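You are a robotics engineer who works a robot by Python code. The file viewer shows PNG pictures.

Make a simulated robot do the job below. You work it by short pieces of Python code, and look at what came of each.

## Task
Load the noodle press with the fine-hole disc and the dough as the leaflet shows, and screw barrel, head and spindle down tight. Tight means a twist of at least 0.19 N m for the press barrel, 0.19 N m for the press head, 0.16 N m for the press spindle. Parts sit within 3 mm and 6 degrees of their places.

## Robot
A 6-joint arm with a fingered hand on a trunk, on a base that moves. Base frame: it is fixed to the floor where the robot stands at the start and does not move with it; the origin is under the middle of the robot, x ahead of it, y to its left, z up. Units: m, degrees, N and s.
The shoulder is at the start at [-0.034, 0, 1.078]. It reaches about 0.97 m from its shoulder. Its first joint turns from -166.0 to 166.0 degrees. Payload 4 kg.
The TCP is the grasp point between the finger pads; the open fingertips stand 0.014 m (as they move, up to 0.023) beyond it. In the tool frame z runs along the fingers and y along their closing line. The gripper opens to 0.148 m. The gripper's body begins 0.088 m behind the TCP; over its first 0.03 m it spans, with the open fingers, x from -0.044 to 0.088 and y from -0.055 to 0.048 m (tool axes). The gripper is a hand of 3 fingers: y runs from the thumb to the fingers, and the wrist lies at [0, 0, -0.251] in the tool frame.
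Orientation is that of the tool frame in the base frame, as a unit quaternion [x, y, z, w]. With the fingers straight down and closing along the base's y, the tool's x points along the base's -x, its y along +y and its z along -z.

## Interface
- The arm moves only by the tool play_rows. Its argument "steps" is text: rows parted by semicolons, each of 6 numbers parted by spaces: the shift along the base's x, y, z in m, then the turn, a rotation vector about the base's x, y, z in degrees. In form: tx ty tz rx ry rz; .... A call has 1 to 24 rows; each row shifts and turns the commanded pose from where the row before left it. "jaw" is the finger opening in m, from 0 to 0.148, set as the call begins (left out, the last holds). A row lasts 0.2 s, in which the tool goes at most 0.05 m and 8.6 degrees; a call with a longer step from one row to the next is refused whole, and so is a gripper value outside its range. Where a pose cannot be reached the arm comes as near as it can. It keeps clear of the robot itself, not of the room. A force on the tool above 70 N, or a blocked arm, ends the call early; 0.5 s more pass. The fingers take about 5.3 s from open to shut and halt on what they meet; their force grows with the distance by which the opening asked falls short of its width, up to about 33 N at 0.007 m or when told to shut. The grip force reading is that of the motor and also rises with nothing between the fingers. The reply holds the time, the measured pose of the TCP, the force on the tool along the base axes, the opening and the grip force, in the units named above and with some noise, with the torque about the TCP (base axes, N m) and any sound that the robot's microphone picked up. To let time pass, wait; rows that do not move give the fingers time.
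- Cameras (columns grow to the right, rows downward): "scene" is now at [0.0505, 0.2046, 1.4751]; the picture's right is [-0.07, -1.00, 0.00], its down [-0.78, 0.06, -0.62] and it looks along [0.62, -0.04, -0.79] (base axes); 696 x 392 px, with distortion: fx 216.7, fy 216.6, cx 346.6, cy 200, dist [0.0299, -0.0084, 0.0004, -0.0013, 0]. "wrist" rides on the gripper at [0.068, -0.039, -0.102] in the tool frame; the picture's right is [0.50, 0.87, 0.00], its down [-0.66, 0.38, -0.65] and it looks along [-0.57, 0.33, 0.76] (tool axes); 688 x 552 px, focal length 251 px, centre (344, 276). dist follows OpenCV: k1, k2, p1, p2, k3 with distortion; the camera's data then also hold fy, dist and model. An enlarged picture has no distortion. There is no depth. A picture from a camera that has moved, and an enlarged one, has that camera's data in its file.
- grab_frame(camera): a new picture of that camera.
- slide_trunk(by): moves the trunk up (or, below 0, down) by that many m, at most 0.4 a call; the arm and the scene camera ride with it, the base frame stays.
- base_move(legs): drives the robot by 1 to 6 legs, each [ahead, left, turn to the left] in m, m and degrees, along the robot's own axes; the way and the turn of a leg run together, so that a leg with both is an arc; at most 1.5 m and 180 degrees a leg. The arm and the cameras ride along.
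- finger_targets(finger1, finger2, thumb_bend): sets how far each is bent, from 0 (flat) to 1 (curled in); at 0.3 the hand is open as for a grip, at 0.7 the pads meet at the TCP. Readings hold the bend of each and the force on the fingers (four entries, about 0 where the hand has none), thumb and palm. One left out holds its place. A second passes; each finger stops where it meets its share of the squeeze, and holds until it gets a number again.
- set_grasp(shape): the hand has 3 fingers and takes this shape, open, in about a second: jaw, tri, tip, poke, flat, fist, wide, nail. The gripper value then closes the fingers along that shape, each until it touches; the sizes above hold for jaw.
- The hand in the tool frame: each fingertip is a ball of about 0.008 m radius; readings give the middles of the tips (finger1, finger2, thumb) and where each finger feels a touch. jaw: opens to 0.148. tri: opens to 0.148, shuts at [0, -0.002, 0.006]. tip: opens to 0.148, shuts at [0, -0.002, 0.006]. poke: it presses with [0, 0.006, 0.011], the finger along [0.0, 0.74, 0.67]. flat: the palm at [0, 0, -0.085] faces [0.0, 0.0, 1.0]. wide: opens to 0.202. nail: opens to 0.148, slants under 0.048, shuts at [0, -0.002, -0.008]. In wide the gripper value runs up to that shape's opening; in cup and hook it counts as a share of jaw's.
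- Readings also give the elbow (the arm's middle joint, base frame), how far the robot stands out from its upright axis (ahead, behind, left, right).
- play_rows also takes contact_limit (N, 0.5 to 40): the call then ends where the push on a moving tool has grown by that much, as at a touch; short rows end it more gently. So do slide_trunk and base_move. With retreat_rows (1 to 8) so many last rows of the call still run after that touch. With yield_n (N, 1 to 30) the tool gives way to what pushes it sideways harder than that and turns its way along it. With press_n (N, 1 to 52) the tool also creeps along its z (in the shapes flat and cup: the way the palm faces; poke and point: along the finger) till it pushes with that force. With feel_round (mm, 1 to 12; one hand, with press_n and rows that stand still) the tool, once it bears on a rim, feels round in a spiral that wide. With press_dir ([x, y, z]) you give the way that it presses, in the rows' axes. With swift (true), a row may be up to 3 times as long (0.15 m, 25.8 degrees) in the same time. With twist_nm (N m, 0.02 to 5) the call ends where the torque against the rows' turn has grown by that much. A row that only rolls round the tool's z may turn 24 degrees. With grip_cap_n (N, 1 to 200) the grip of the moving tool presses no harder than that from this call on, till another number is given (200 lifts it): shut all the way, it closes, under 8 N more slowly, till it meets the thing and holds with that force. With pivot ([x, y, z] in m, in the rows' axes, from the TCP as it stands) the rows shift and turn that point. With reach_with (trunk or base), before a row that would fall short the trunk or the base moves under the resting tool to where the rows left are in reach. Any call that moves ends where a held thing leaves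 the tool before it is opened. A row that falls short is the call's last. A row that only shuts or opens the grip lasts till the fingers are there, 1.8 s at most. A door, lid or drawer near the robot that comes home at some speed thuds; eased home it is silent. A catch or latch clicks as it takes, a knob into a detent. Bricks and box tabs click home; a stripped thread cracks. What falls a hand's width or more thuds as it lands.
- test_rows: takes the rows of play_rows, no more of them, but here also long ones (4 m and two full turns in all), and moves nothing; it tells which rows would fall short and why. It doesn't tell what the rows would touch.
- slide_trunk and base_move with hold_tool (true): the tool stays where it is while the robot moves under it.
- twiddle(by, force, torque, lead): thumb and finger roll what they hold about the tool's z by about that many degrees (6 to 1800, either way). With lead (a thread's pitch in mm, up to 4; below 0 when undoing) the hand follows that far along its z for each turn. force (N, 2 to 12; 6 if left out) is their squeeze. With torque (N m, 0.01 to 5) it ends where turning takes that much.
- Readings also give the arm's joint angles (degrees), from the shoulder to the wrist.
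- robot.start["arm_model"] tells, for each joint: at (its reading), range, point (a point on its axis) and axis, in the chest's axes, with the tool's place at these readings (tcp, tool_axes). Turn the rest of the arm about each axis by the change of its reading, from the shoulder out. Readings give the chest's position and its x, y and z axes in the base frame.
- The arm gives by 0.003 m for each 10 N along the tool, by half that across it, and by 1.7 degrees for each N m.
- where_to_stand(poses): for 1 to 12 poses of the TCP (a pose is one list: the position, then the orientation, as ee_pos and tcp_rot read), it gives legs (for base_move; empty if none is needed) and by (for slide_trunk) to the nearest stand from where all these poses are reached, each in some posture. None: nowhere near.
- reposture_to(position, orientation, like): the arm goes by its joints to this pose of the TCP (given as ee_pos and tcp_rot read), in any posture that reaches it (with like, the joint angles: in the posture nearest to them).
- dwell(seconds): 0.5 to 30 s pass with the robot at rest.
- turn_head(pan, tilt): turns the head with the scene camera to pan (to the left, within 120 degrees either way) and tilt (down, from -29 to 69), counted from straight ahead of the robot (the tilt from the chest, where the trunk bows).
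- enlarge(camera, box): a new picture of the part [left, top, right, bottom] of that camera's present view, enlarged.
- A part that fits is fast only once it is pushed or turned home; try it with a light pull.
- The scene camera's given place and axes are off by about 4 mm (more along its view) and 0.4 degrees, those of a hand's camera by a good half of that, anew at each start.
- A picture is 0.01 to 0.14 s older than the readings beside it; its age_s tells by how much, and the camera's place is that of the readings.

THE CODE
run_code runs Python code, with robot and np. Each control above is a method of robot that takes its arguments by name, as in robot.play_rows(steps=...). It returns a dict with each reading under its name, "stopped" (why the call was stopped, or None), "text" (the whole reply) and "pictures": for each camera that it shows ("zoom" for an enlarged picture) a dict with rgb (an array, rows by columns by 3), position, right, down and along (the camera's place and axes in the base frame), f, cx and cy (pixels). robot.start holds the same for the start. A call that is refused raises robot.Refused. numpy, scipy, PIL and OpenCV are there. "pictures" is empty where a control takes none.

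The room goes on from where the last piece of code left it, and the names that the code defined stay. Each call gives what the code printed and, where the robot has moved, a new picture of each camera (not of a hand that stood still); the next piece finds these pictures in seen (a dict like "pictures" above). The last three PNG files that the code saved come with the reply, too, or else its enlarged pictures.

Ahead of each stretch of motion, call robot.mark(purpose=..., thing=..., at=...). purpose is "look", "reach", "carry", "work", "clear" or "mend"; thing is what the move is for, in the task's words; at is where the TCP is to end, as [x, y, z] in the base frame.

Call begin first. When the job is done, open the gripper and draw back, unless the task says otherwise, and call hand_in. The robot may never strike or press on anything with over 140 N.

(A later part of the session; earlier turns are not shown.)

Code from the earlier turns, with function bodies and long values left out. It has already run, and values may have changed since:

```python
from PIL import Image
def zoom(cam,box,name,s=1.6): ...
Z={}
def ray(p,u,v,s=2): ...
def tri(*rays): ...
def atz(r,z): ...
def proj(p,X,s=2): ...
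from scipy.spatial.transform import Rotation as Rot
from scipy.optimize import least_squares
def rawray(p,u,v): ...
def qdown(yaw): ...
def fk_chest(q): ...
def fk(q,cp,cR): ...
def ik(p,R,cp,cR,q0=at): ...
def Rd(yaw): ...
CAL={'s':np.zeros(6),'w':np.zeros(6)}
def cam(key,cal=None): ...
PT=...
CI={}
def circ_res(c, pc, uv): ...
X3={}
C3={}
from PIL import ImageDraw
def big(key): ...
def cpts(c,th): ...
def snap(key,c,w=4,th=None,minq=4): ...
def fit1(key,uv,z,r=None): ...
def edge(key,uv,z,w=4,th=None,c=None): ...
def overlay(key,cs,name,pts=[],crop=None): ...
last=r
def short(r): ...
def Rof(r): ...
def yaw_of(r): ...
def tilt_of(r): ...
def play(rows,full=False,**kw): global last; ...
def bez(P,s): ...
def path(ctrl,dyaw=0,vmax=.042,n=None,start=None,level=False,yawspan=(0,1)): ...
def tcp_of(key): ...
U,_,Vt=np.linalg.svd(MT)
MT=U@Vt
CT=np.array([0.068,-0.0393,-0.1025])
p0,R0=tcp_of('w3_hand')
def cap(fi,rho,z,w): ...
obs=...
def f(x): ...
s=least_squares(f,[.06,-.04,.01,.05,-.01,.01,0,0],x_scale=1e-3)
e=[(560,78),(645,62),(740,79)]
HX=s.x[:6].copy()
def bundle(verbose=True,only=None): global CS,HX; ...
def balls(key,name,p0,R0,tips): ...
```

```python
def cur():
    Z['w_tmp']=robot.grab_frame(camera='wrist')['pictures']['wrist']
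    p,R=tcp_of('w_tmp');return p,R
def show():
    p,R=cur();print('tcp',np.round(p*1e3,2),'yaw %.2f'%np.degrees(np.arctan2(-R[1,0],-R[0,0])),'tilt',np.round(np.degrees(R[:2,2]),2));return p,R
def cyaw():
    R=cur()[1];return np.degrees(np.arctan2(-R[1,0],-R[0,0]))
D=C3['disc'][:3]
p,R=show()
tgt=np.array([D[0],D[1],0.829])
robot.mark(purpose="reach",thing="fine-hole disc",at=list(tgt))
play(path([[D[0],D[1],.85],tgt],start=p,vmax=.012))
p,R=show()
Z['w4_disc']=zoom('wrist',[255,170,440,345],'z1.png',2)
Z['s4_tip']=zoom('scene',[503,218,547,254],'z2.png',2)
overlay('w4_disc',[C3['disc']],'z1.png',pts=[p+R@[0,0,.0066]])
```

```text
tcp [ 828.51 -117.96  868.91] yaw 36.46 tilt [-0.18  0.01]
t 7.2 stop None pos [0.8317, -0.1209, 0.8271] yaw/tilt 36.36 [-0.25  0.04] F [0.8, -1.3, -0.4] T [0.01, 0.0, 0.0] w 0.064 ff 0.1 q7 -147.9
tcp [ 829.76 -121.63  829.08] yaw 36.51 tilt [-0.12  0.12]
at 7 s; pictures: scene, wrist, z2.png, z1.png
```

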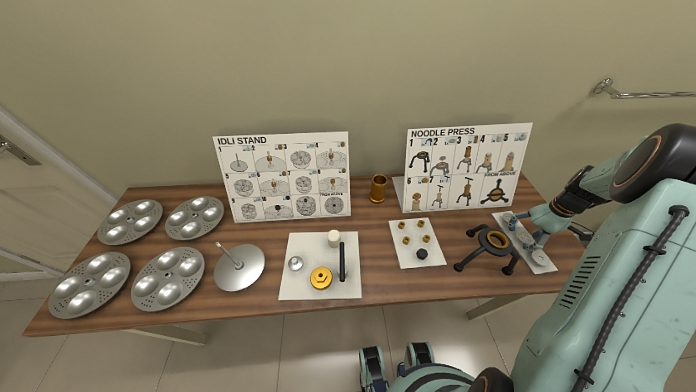

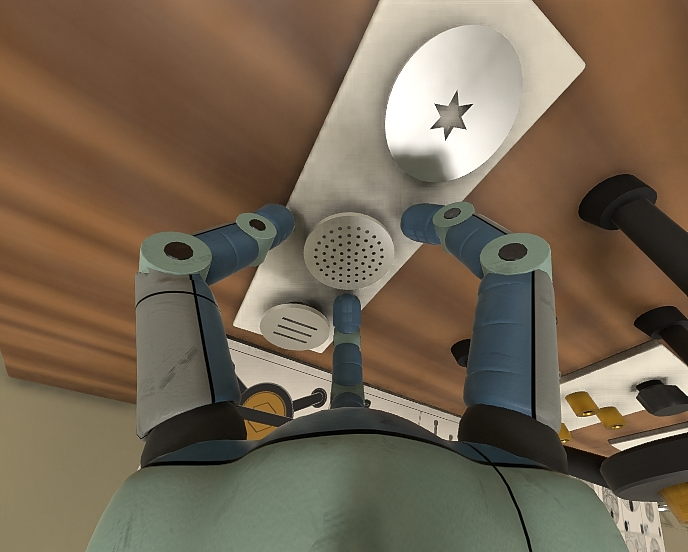

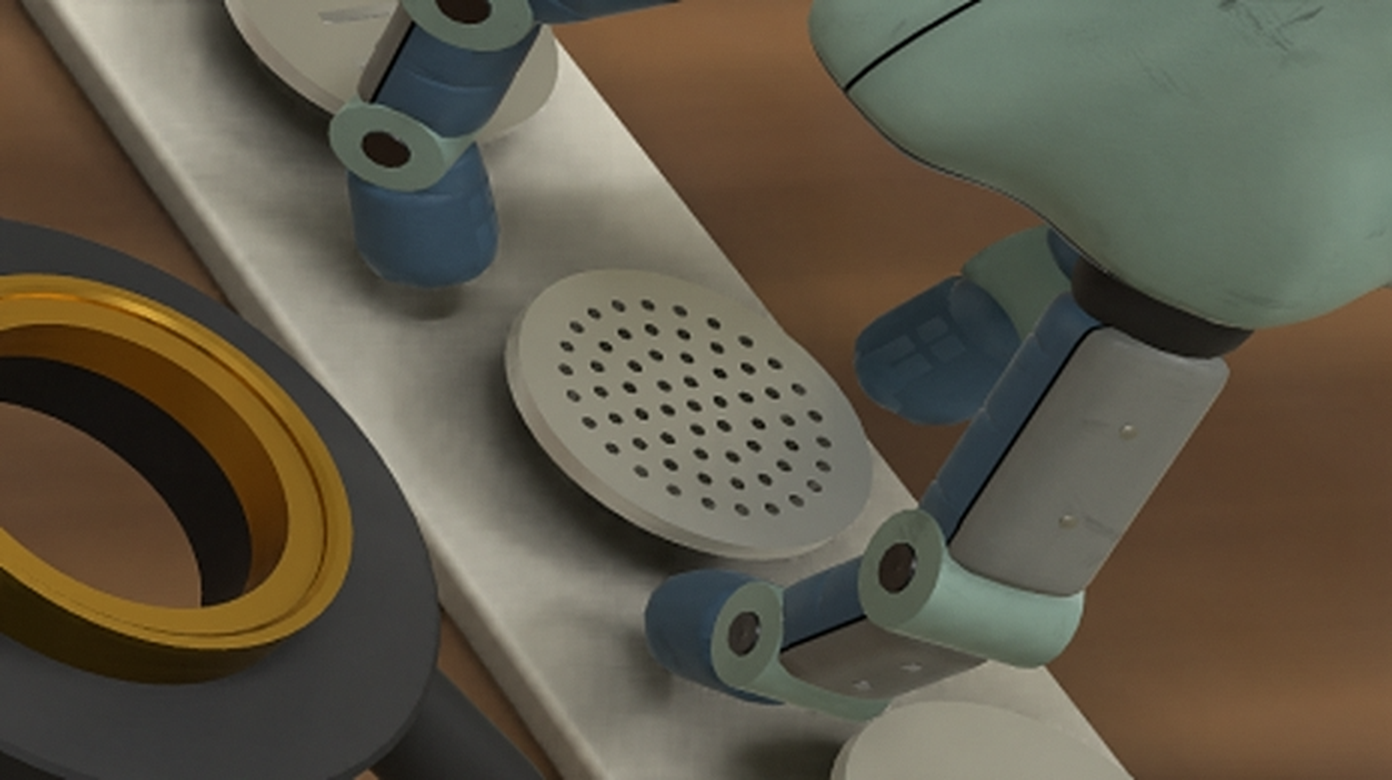

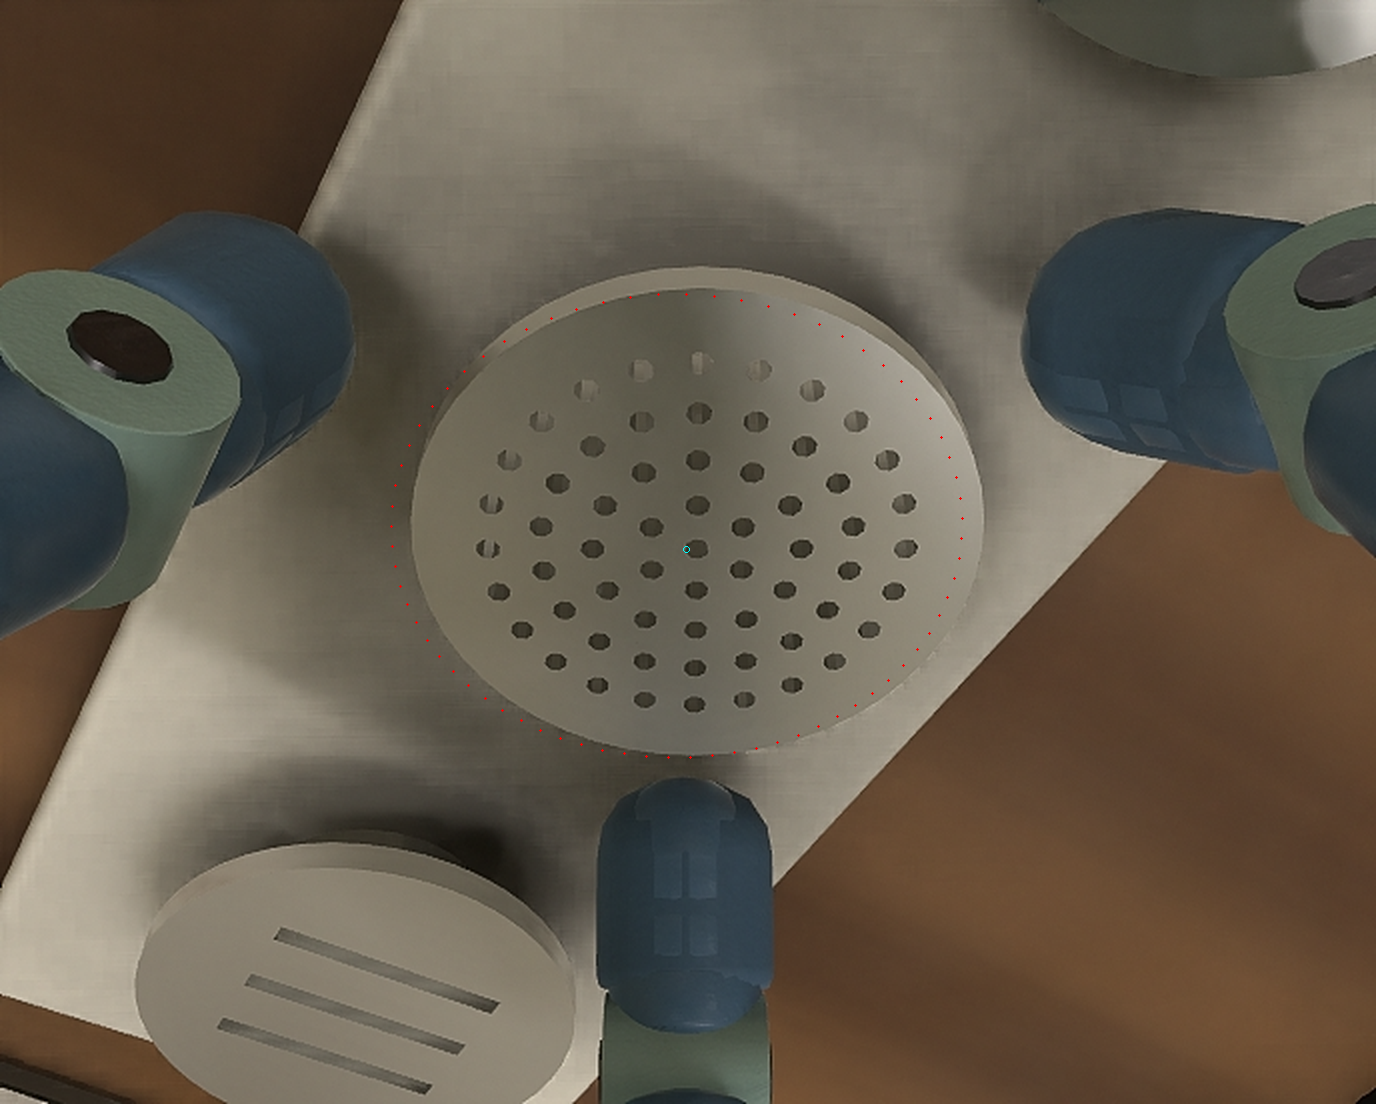

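```python
PE={}
def cam(key,cal=None):
    p=Z[key];c=cal[key[0]] if cal else CAL[key[0]]+PE.get(key.split('_')[0],0)
    if 'M' not in p:
        M=np.stack([p['right'],p['down'],p['along']],1);U,_,Vt=np.linalg.svd(M);p['M']=U@Vt
    M=p['M'];M2=M@Rot.from_rotvec(c[:3]).as_matrix()
    q=dict(p);q['right'],q['down'],q['along']=M2.T;q['position']=p['position']+M@c[3:]
    return q
def tcp_of(key,e=None):
    if e is None: e=PE.get(key.split('_')[0],np.zeros(6))
    p=cam(key,{'w':e});M=np.stack([p['right'],p['down'],p['along']],1);R=M@MT.T
    return p['position']-R@CT,R
def cur():
    Z['wtmp_a']=robot.grab_frame(camera='wrist')['pictures']['wrist']
    return tcp_of('wtmp_a')
from scipy.sparse import lil_matrix
def bundle(verbose=True,only=None):
    global HX
    pn=list(PT);cn=list(CI)
    for n in pn:
        if n not in X3: X3[n]=tri(*[ray(cam(k),u,v) for k,u,v in PT[n]])[0]
    keys=sorted({o[0] for n in pn for o in PT[n]}|{o[0] for n in cn for o in CI[n]}|{o[0] for o in obs})
    poses=sorted({k.split('_')[0] for k in keys})
    x0=np.r_[CAL['s'],CAL['w'],np.concatenate([PE.get(p,np.zeros(6)) for p in poses]),np.concatenate([X3[n] for n in pn]+[C3[n] for n in cn]),HX]
    def f(x,rep=False):
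        res=[x[:3]/np.radians(.3),x[3:6]/.004,x[6:9]/np.radians(.2),x[9:12]/.002]
        i=12;cs={}
        for ps in poses:
            e=x[i:i+6];i+=6
            res+=[e[:3]/np.radians(.1),e[3:]/.0007] if ps[0]=='w' else [e[:3]/np.radians(.04),e[3:]/.0003]
            for k in keys:
                if k.split('_')[0]==ps: cs[k]=cam(k,{'s':x[:6]+e,'w':x[6:12]+e})
            if ps=='w3': p0,R0=tcp_of('w3_hand',e)
            if rep and (only is None or ps in only or 'poses' in only): print(ps,np.degrees(e[:3]),e[3:]*1000)
        for n in pn:
            X=x[i:i+3];i+=3
            rr=[(proj(cs[k],X)[0]-[u,v]) for k,u,v in PT[n]]
            res+=[a/1.0 for a in rr]
            if rep and (only is None or n in only): print(n,X,np.round([np.linalg.norm(a) for a in rr],1))
        for n in cn:
            c=x[i:i+4];i+=4
            rr=[circ_res(c,cs[k],uv) for k,uv in CI[n]]
            res+=[a/1.0*np.sqrt(8/len(a)) for a in rr]
            if rep and (only is None or n in only): print(n,np.round(c*1e3,2),np.round([np.sqrt(np.mean(a**2)) for a in rr],1))
        h=x[-6:]
        rr=[proj(cs[k],p0+R0@cap(fi,h[3*j],h[3*j+1],s*h[3*j+2]))[0]-[u,v] for k,fi,j,s,u,v in obs]
        if rep: print('hand',h*1e3,np.round([np.linalg.norm(a) for a in rr],1))
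        return np.concatenate(res+[a/1.5 for a in rr])
    s=least_squares(f,x0,x_scale=1e-3,loss='soft_l1',f_scale=2,max_nfev=10)
    x=s.x;CAL['s']=x[:6];CAL['w']=x[6:12];i=12;HX=x[-6:]
    for ps in poses: PE[ps]=x[i:i+6];i+=6
    for n in pn: X3[n]=x[i:i+3];i+=3
    for n in cn: C3[n]=x[i:i+4];i+=4
    sd=np.sqrt(np.diag(np.linalg.inv(s.jac.T@s.jac)))
    print('scene',np.degrees(x[:3]),x[3:6]*1e3,'sd',sd[3:6]*1e3);print('wrist',np.degrees(x[6:9]),x[9:12]*1e3,'tool',MT@x[9:12]*1e3,'sd',np.degrees(sd[6:9]),sd[9:12]*1e3)
    if verbose: f(x,True)
def intool(key,X):
    p,R=tcp_of(key);return R.T@(np.array(X)[:3]-p)
CI['disc'].append(edge('w4_disc',[(411,520),(700,289),(984,520),(690,755)],.8224,4))
PT['fine']+= [('w4_disc',696.5,549),('s4_tip',695,406)]
PT['slot'].append(('w4_disc',355,1015))
bundle(only=['poses','disc','seat_in','fine','bar_in'])
print(intool('w4_disc',C3['disc'])*1e3)
```

```text
w4_disc [ 0.8289 -0.1213  0.8224  0.0245] 85
scene [0.2094 0.2646 0.3802] [0.8991 0.3264 2.4688] sd [0.9961 1.6111 1.7617]
wrist [ 0.1142 -0.0094 -0.0083] [-1.6563 -1.3924 -2.0247] tool [ 1.2302 -2.6228 -0.6239] sd [0.0859 0.0916 0.0896] [0.3349 1.3423 1.536 ]
s [ 0.0257 -0.0036 -0.0073] [-0.0907 -0.038   0.0393]
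s2 [-0.0058 -0.0052  0.0035] [ 0.0629 -0.0194  0.0122]
s3 [-0.0081  0.0191  0.0027] [ 0.0496  0.0262 -0.0469]
s4 [-0.0072 -0.0055  0.0068] [-0.0173  0.033   0.0086]
w [ 0.0319  0.0316 -0.0289] [-0.3331 -0.4401 -0.1398]
w2 [-0.0573 -0.0466  0.0247] [ 0.508   0.4177 -0.4876]
w3 [0.0731 0.036  0.0798] [ 0.6291 -0.0574  0.117 ]
w4 [-0.0261 -0.0208 -0.0686] [-0.7749  0.1468  0.4874]
fine [ 0.8299 -0.1213  0.8219] [0.7 1.1 0.5 0.5 0.3 0.1 0.6 0.1]
seat_in [698.97   0.21 917.73  20.88] [0.2 0.3 0.3]
disc [ 829.87 -121.29  821.99   24.43] [0.3 0.4 0.4 0.4]
bar_in [780.61 387.36 902.95  23.35] [0.4 0.5 0.5 0.6]
hand [ 60.6982 -42.2854   8.8324  53.3836  -9.1836   8.2183] [0.  0.2 0.3 0.1 0.  0.1]
[0.5293 0.6912 6.8594]
at 7 s; pictures: none, as the robot has not moved
```

```python
play([[0,0,0,0,0,0]]*2,jaw=0.040,grip_cap_n=7,full=True)
Z['w5_disc']=zoom('wrist',[255,170,440,345],'z1.png',2)
Z['s5_tip']=zoom('scene',[503,218,547,254],'z2.png',2)
```

```text
time: 8.1
ee_pos: [0.8317, -0.1209, 0.8269]
tcp_rot: [-0.312, 0.95, 0.001, -0.002]
ft_force: [-0.9, -0.8, -1.0]
mean force: [0.05, 0.37, 0.22]
wrist_torque: [0.02, -0.01, 0.01]
width: 0.0476
finger_force: 6.7
shape: jaw
bend: [0.58, 0.58, 0.57]
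finger forces: [5.8, 5.7, 0.0, 0.0, 5.8, 0.0]
fingertips: [[0.0258, 0.0148, 0.0041], [-0.0262, 0.0149, 0.0044], [-0.0003, -0.0311, 0.0061]]
touch: [[0.0208, 0.0112, 0.0049], [-0.0212, 0.0112, 0.0049], [-0.0008, -0.0251, 0.0057]]
joint angles: [46.8, 42.4, 0.0, 85.8, 9.6, 45.8, -147.9]
elbow: [0.5746, -0.0288, 1.2912]
joints allow a turn about the tool's z of: [320.0, -20.0]
trunk travel left (down, up): [-0.23, 0.087]
robot x, y, heading: [0.3009, 0.0435, 31.5]
stands out: [0.427, 0.301, 0.34, 0.492]
chest position: [0.2476, 0.0105, 1.0825]
chest axes: [[0.8393, 0.5177, -0.1661], [-0.525, 0.8511, 0.0], [0.1414, 0.0872, 0.9861]]
head pan, tilt: [-4.1, 51.8]
at 8 s; pictures: scene, wrist, z1.png, z2.png
```

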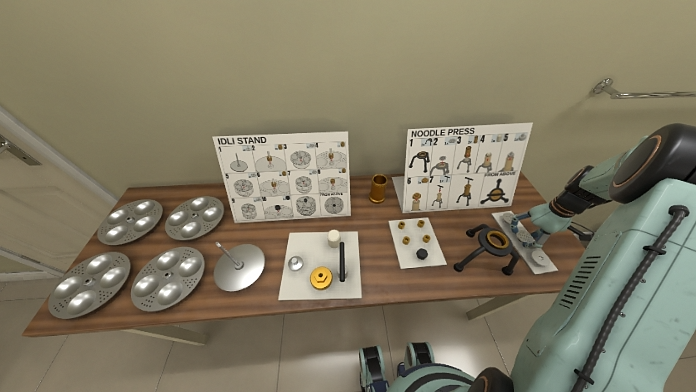

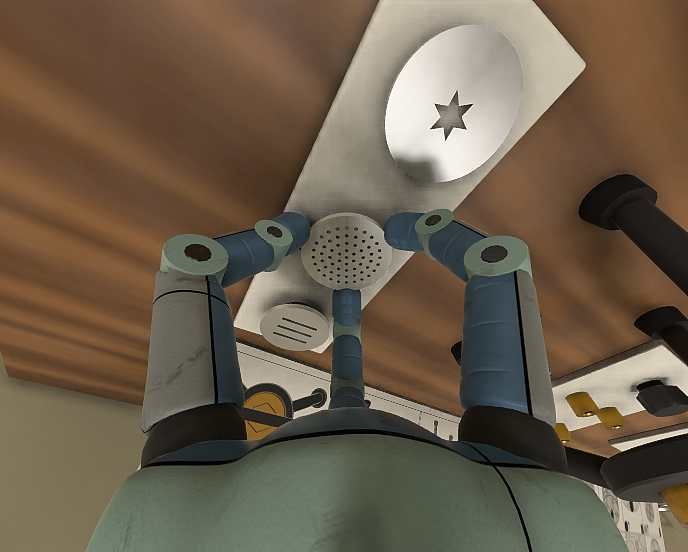

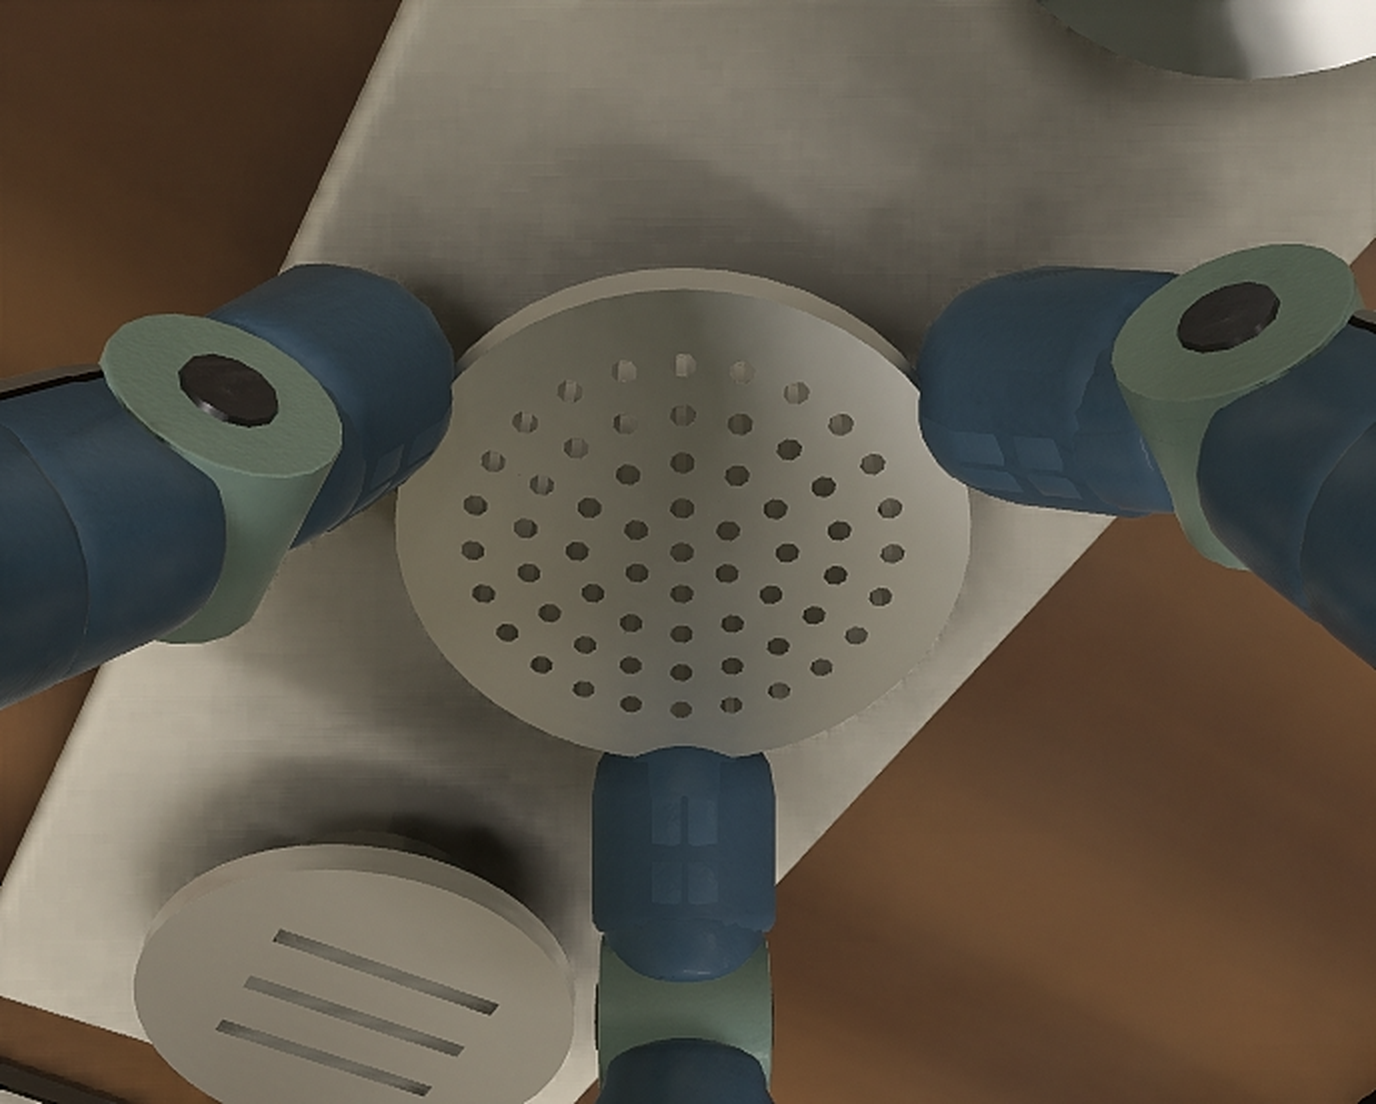

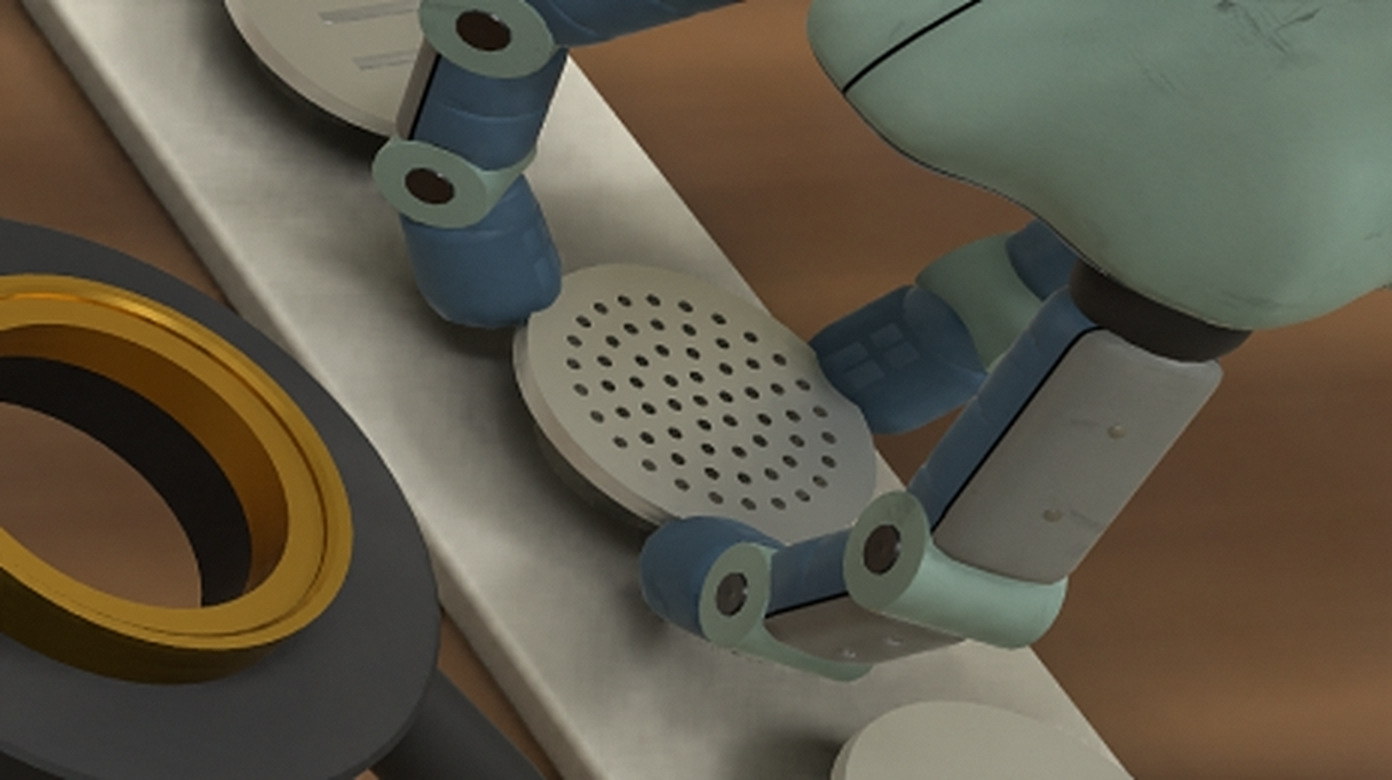

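```python
ST=C3['seat_in'][:3].copy()
p=tcp_of('w4_disc')[0];print(p)
robot.mark(purpose="carry",thing="fine-hole disc",at=[ST[0],ST[1],0.93])
rows=path([[p[0],p[1],0.93],[p[0],p[1],1.01],[ST[0],ST[1],1.03],[ST[0],ST[1],0.968]],start=p,vmax=.026)
print(np.cumsum(rows,0)[:,:3]+p)
play(rows,full=True);show()
Z['w6_disc']=zoom('wrist',[255,150,440,325],'z1.png',2)
Z['s6_tip']=zoom('scene',[470,205,530,260],'z2.png',2)
overlay('w6_disc',[C3['seat_in']],'z1.png')
```

```text
[ 0.8307 -0.1215  0.8288]
[[ 0.8307 -0.1215  0.8369]
 [ 0.8306 -0.1214  0.853 ]
 [ 0.8298 -0.1207  0.8771]
 [ 0.8275 -0.1186  0.901 ]
 [ 0.8229 -0.1143  0.9243]
 [ 0.8152 -0.1072  0.946 ]
 [ 0.8043 -0.0971  0.965 ]
 [ 0.7905 -0.0844  0.9802]
 [ 0.7748 -0.0699  0.9912]
 [ 0.7579 -0.0542  0.9982]
 [ 0.7403 -0.038   1.0009]
 [ 0.7227 -0.0217  0.9986]
 [ 0.7066 -0.0069  0.9888]
 [ 0.6999 -0.0006  0.9759]
 [ 0.699   0.0002  0.968 ]]
time: 11.5
ee_pos: [0.7007, -0.0, 0.9678]
tcp_rot: [-0.312, 0.95, 0.001, -0.002]
ft_force: [0.3, -1.3, -1.0]
wrist_torque: [-0.03, 0.0, 0.02]
width: 0.0452
finger_force: 6.7
shape: jaw
bend: [0.58, 0.58, 0.57]
finger forces: [5.3, 5.2, 0.0, 0.0, 5.9, 0.0]
fingertips: [[0.0259, 0.0138, 0.0056], [-0.0254, 0.0133, 0.0058], [-0.0003, -0.0311, 0.0061]]
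touch: [[0.0214, 0.0118, 0.0056], [-0.0214, 0.0109, 0.0062], [0.0003, -0.0256, 0.006]]
joint angles: [37.4, 9.8, 0.0, 114.9, 7.7, 48.1, -137.0]
elbow: [0.4223, 0.0466, 1.4243]
joints allow a turn about the tool's z of: [310.0, -30.0]
trunk travel left (down, up): [-0.23, 0.087]
robot x, y, heading: [0.3009, 0.0435, 31.5]
stands out: [0.379, 0.301, 0.34, 0.319]
chest position: [0.2478, 0.0105, 1.0825]
chest axes: [[0.8393, 0.5177, -0.1662], [-0.525, 0.8511, 0.0001], [0.1415, 0.0872, 0.9861]]
head pan, tilt: [-4.1, 51.8]
tcp [699.18  -0.62 968.43] yaw 36.44 tilt [-0.1  -0.02]
at 11 s; pictures: scene, wrist, z2.png, z1.png
```

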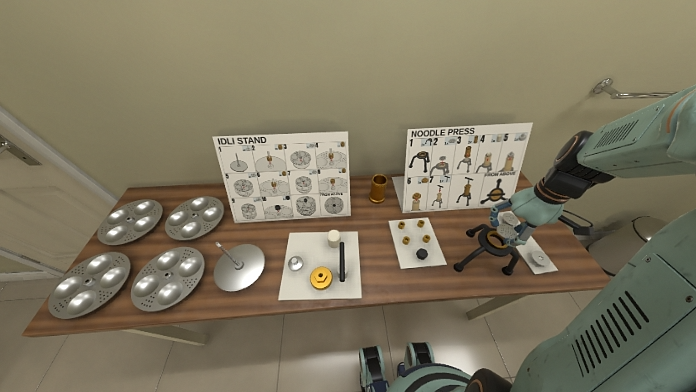

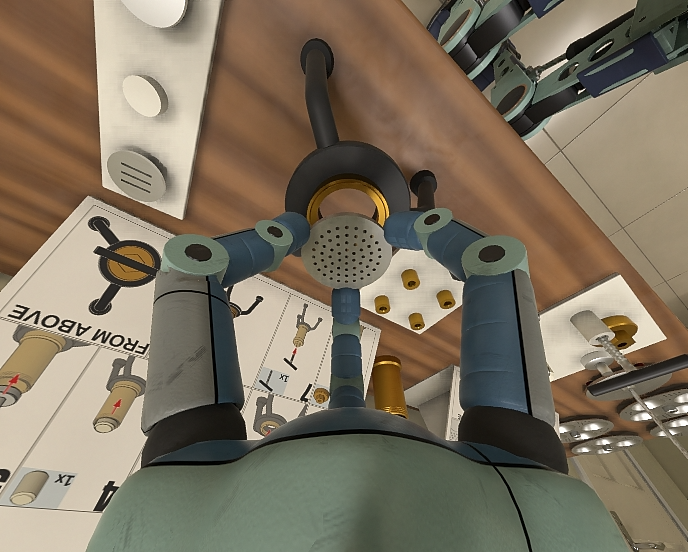

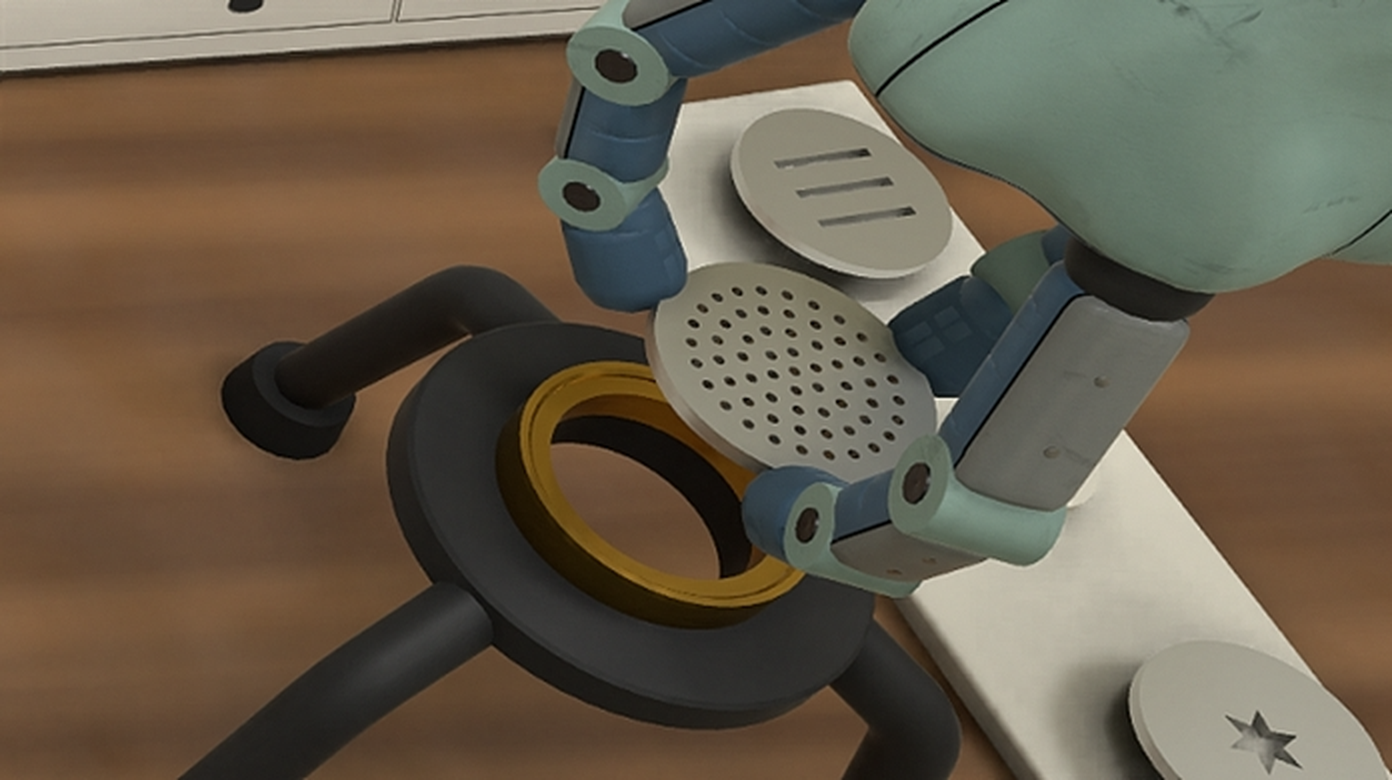

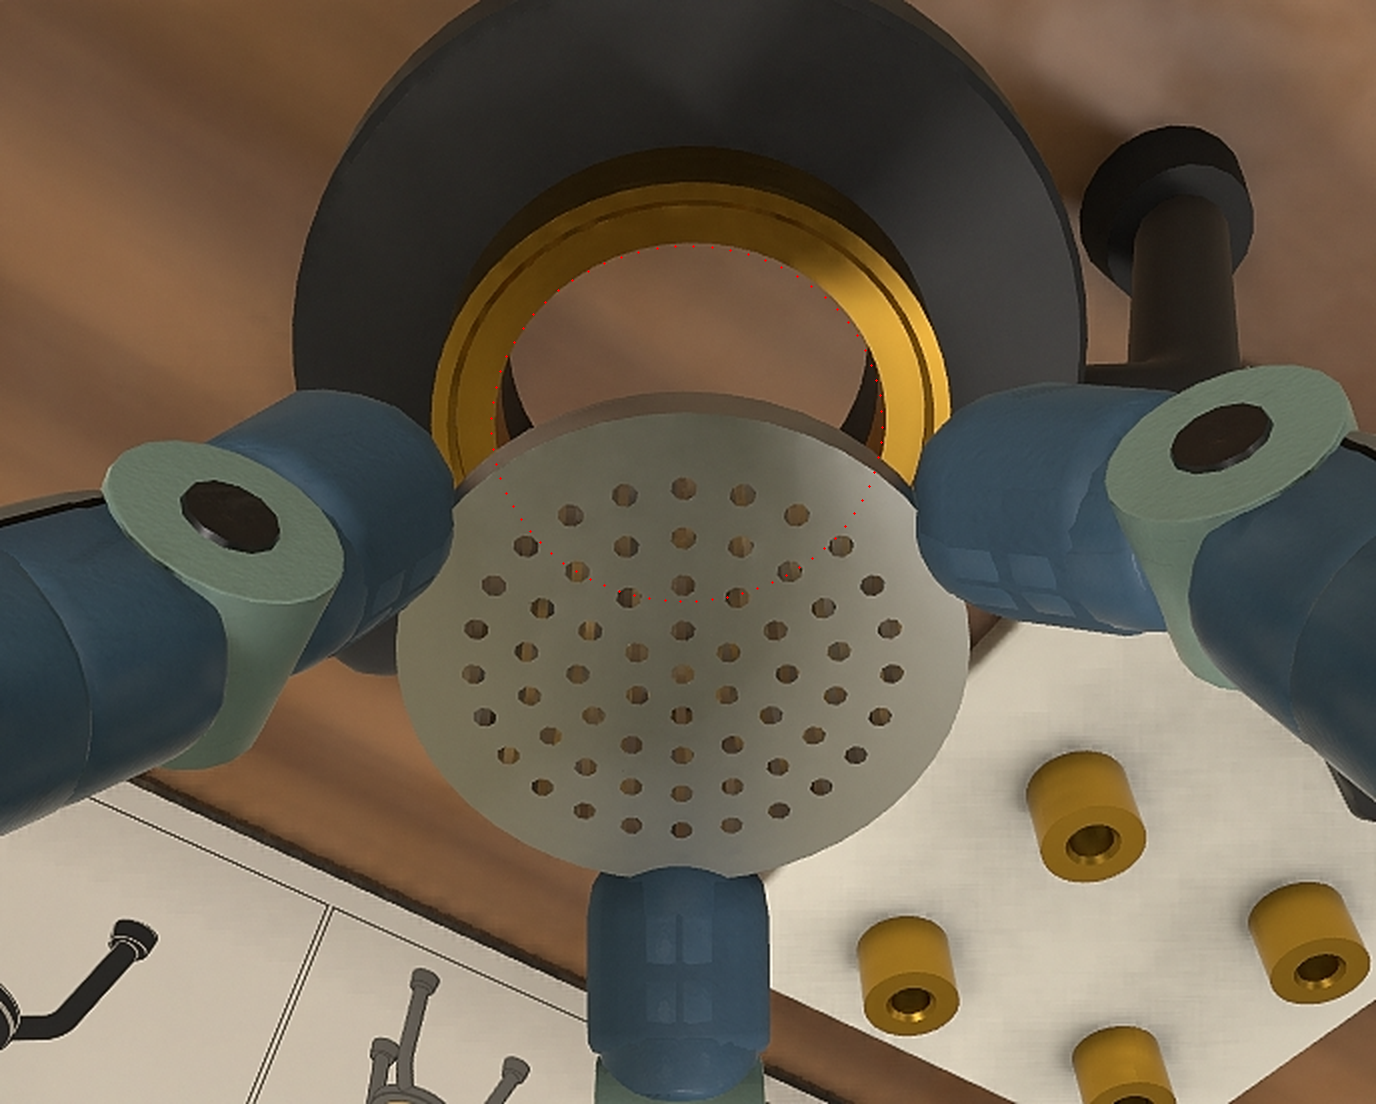

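```python
Z['w6_sp']=zoom('wrist',[550,280,688,420],'z1.png',2)
Z['w6_bar']=zoom('wrist',[330,260,470,425],'z2.png',2)
ang=lambda a,b,n=60: np.radians(np.linspace(a,b,n))
CI['seat_in'].append(edge('w6_disc',None,C3['seat_in'][2],6,th=ang(246-90,246+90),c=C3['seat_in']))
CI['seat_in'].append(edge('s6_tip',None,C3['seat_in'][2],4,th=ang(40,220),c=C3['seat_in']))
PT['sp3'].append(('w6_disc',1093,845));PT['sp1'].append(('w6_disc',911,1003));PT['sp4'].append(('w6_disc',1320,969))
PT['slot'].append(('s6_tip',844,187))
PT['d6']=[('w6_disc',682.5,673.5),('s6_tip',796,372)]
CI['disc6']=[edge('w6_disc',[(397,650),(683,413),(968,650),(520,830),(850,826)],.9615,4)]
C3['disc6']=np.array([.699,0,.9615,.0244])
CI['disc6'].append(edge('s6_tip',[(655,330),(740,262),(860,302),(936,412),(710,436)],.9615,3,th=np.r_[ang(-40,45),ang(215,250,20)]))
bundle(only=['w6','s6','disc6','seat_in','d6','sp1','sp3','sp4'])
print(fit1('w6_disc',CI['disc6'][0][1],.96,r=.02443)[0],tcp_of('w6_disc'))
```

```text
w6_disc [ 0.6985 -0.0001  0.9177  0.0208] 58
s6_tip [0.699  0.0004 0.9177 0.0209] 60
w6_disc [ 0.6993 -0.001   0.9615  0.0244] 38
s6_tip [ 0.7002 -0.0008  0.9615  0.0245] 64
scene [0.2253 0.2695 0.3843] [0.8225 0.6476 2.5287] sd [0.9295 1.5535 1.7443]
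wrist [0.1276 0.0085 0.002 ] [-1.7383 -1.3205 -2.0609] tool [ 1.1625 -2.6784 -0.6983] sd [0.0763 0.0849 0.0866] [0.3188 1.3368 1.5342]
s6 [-0.0026  0.0091  0.0029] [-0.0024  0.0285  0.0097]
w6 [ 0.0076 -0.021   0.0071] [-0.2373  0.278  -0.1005]
sp1 [0.7267 0.1992 0.825 ] [0.5 1.2 1.  0.4]
sp3 [0.6762 0.1668 0.8253] [1.4 1.  1.  0.9 1. ]
sp4 [0.6384 0.2256 0.8251] [0.1 0.3 1.5 0.9]
d6 [ 0.6997 -0.0011  0.962 ] [0.4 1. ]
seat_in [698.93   0.17 917.53  20.9 ] [0.2 0.4 0.3 0.2 0.3]
disc6 [699.78  -0.9  961.62  24.42] [0.5 0.4]
hand [ 60.6694 -42.2882   8.7767  53.355   -9.1965   8.1791] [0.1 0.3 0.3 0.1 0.  0.1]
[ 0.6998 -0.0008  0.9614  0.0244] (array([ 0.6995, -0.0006,  0.9687]), array([[-0.8047, -0.5937, -0.0016],
       [-0.5937,  0.8047, -0.0005],
       [ 0.0016,  0.0006, -1.    ]]))
at 11 s; pictures: z1.png, z2.png
```

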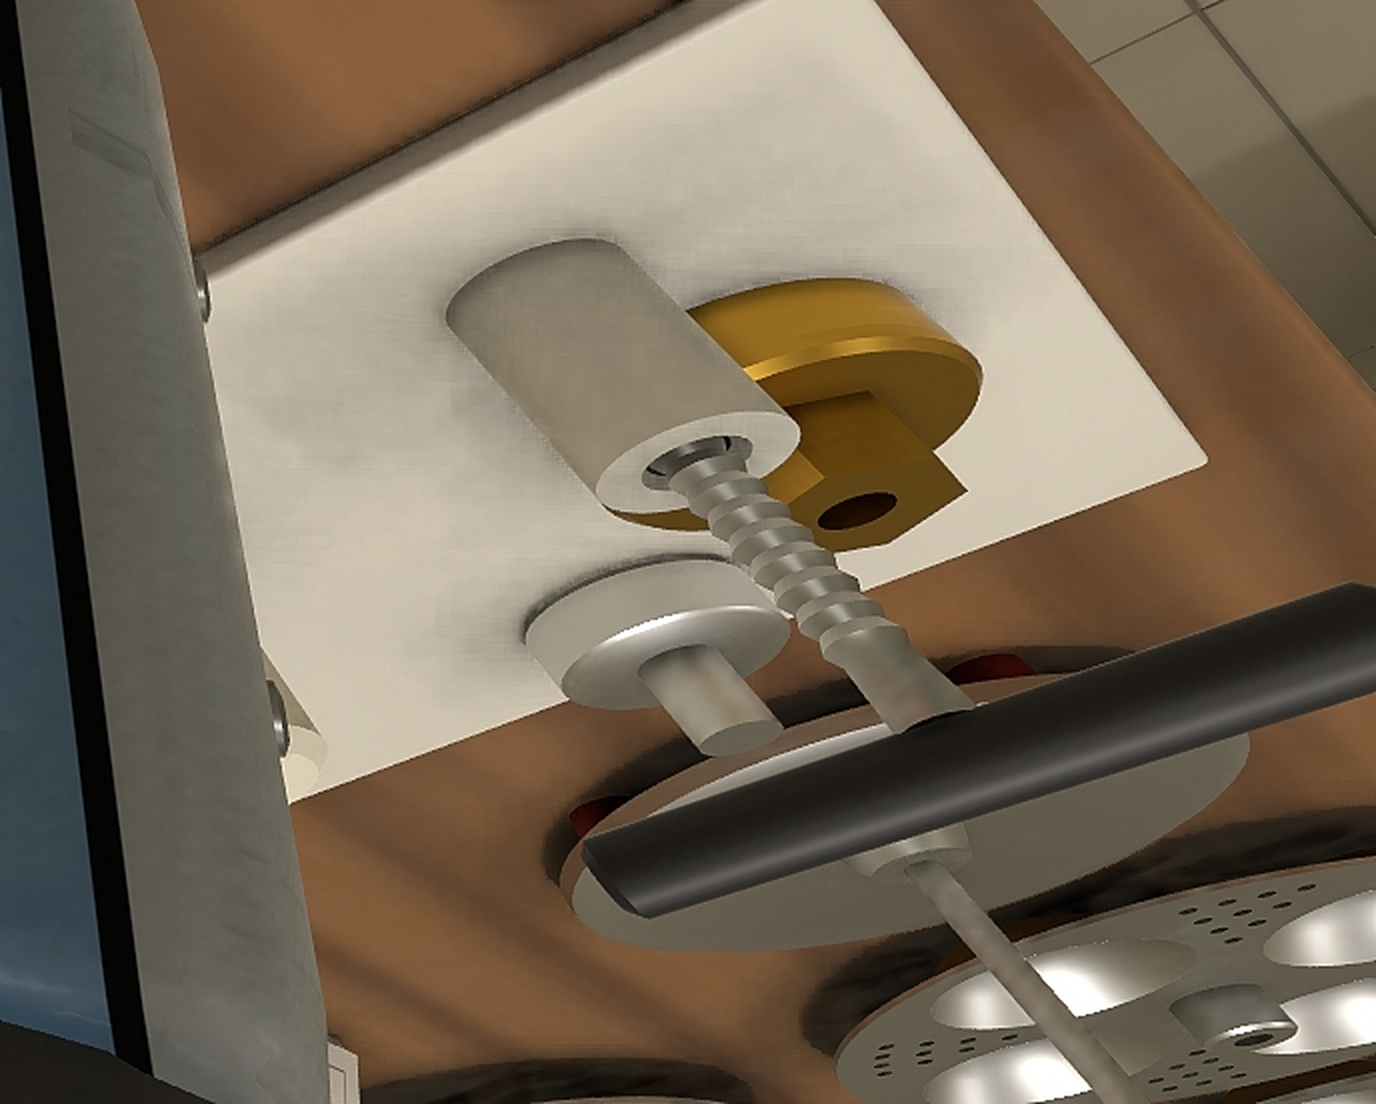

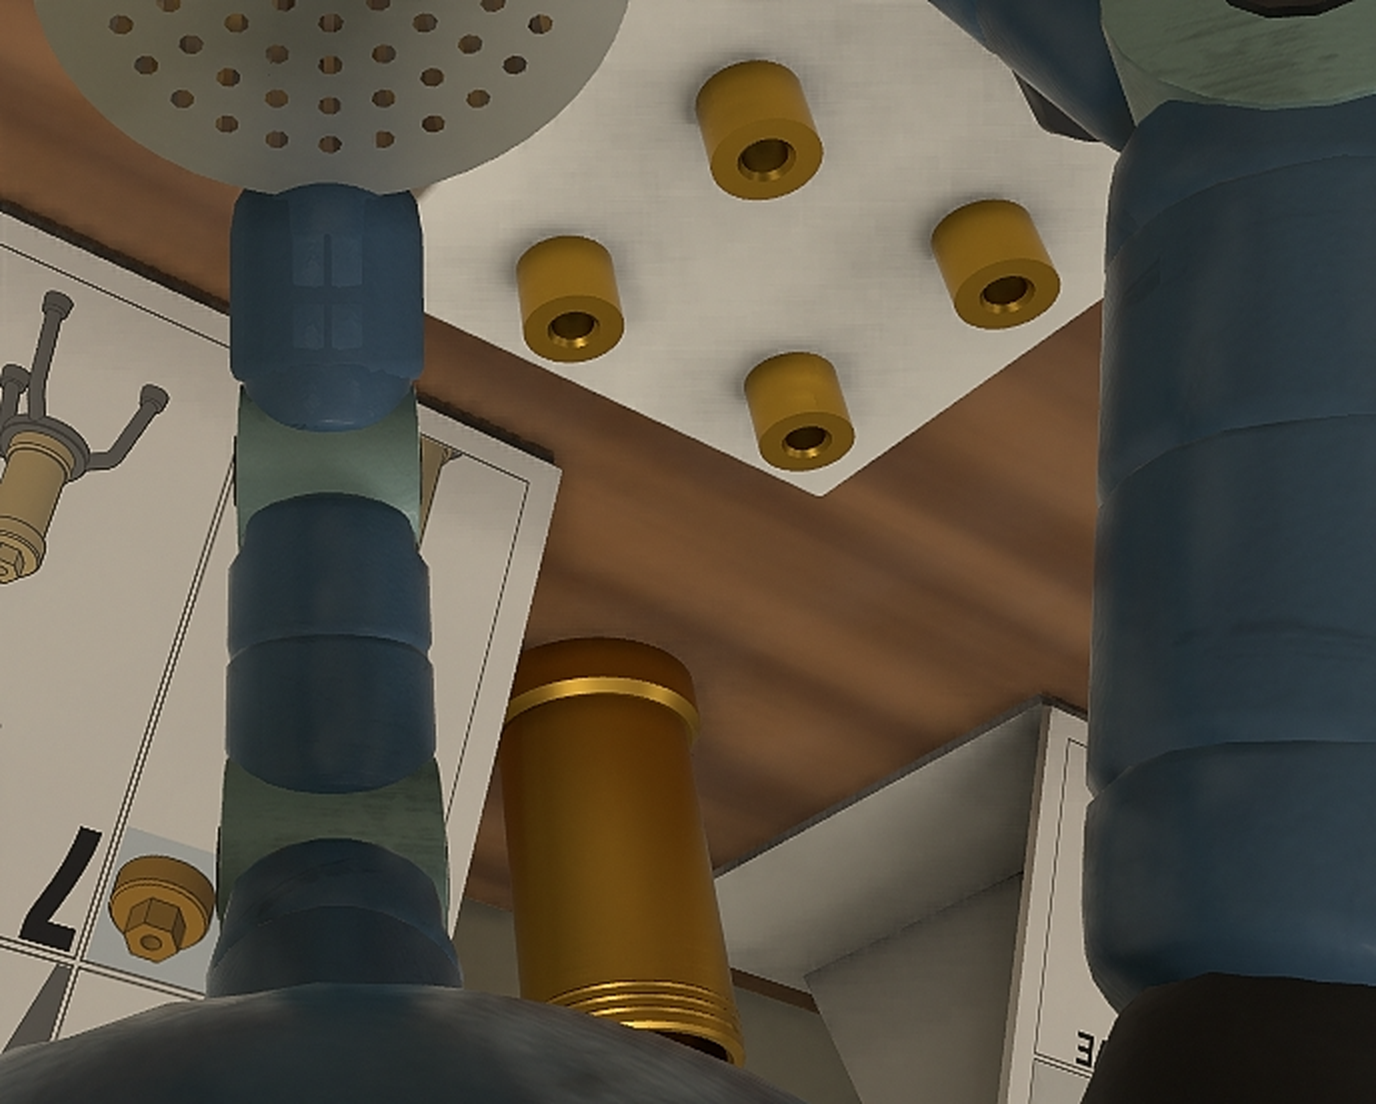

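```python
d=C3['seat_in'][:2]-C3['disc6'][:2]
play(path([[d[0],d[1],-.012],[d[0],d[1],-.031]],start=[0,0,0],vmax=.010));show()
Z['w7_disc']=zoom('wrist',[275,180,420,315],'z1.png',2)
Z['s7_tip']=zoom('scene',[473,218,521,258],'z2.png',2)
c=np.r_[C3['seat_in'][:2],C3['disc6'][2]-.031,.02443]
overlay('w7_disc',[C3['seat_in'],c],'z1.png');overlay('s7_tip',[C3['seat_in'],c],'z2.png')
```

```text
t 13.1 stop None pos [0.699, 0.0009, 0.9375] yaw/tilt 36.36 [-0.25  0.04] F [-0.5, 0.9, -0.4] T [-0.02, -0.02, 0.0] w 0.0452 ff 7.3 q7 -137.2
tcp [698.13   2.62 936.61] yaw 36.39 tilt [-0.17  0.08]
at 13 s; pictures: scene, wrist, z1.png, z2.png
```

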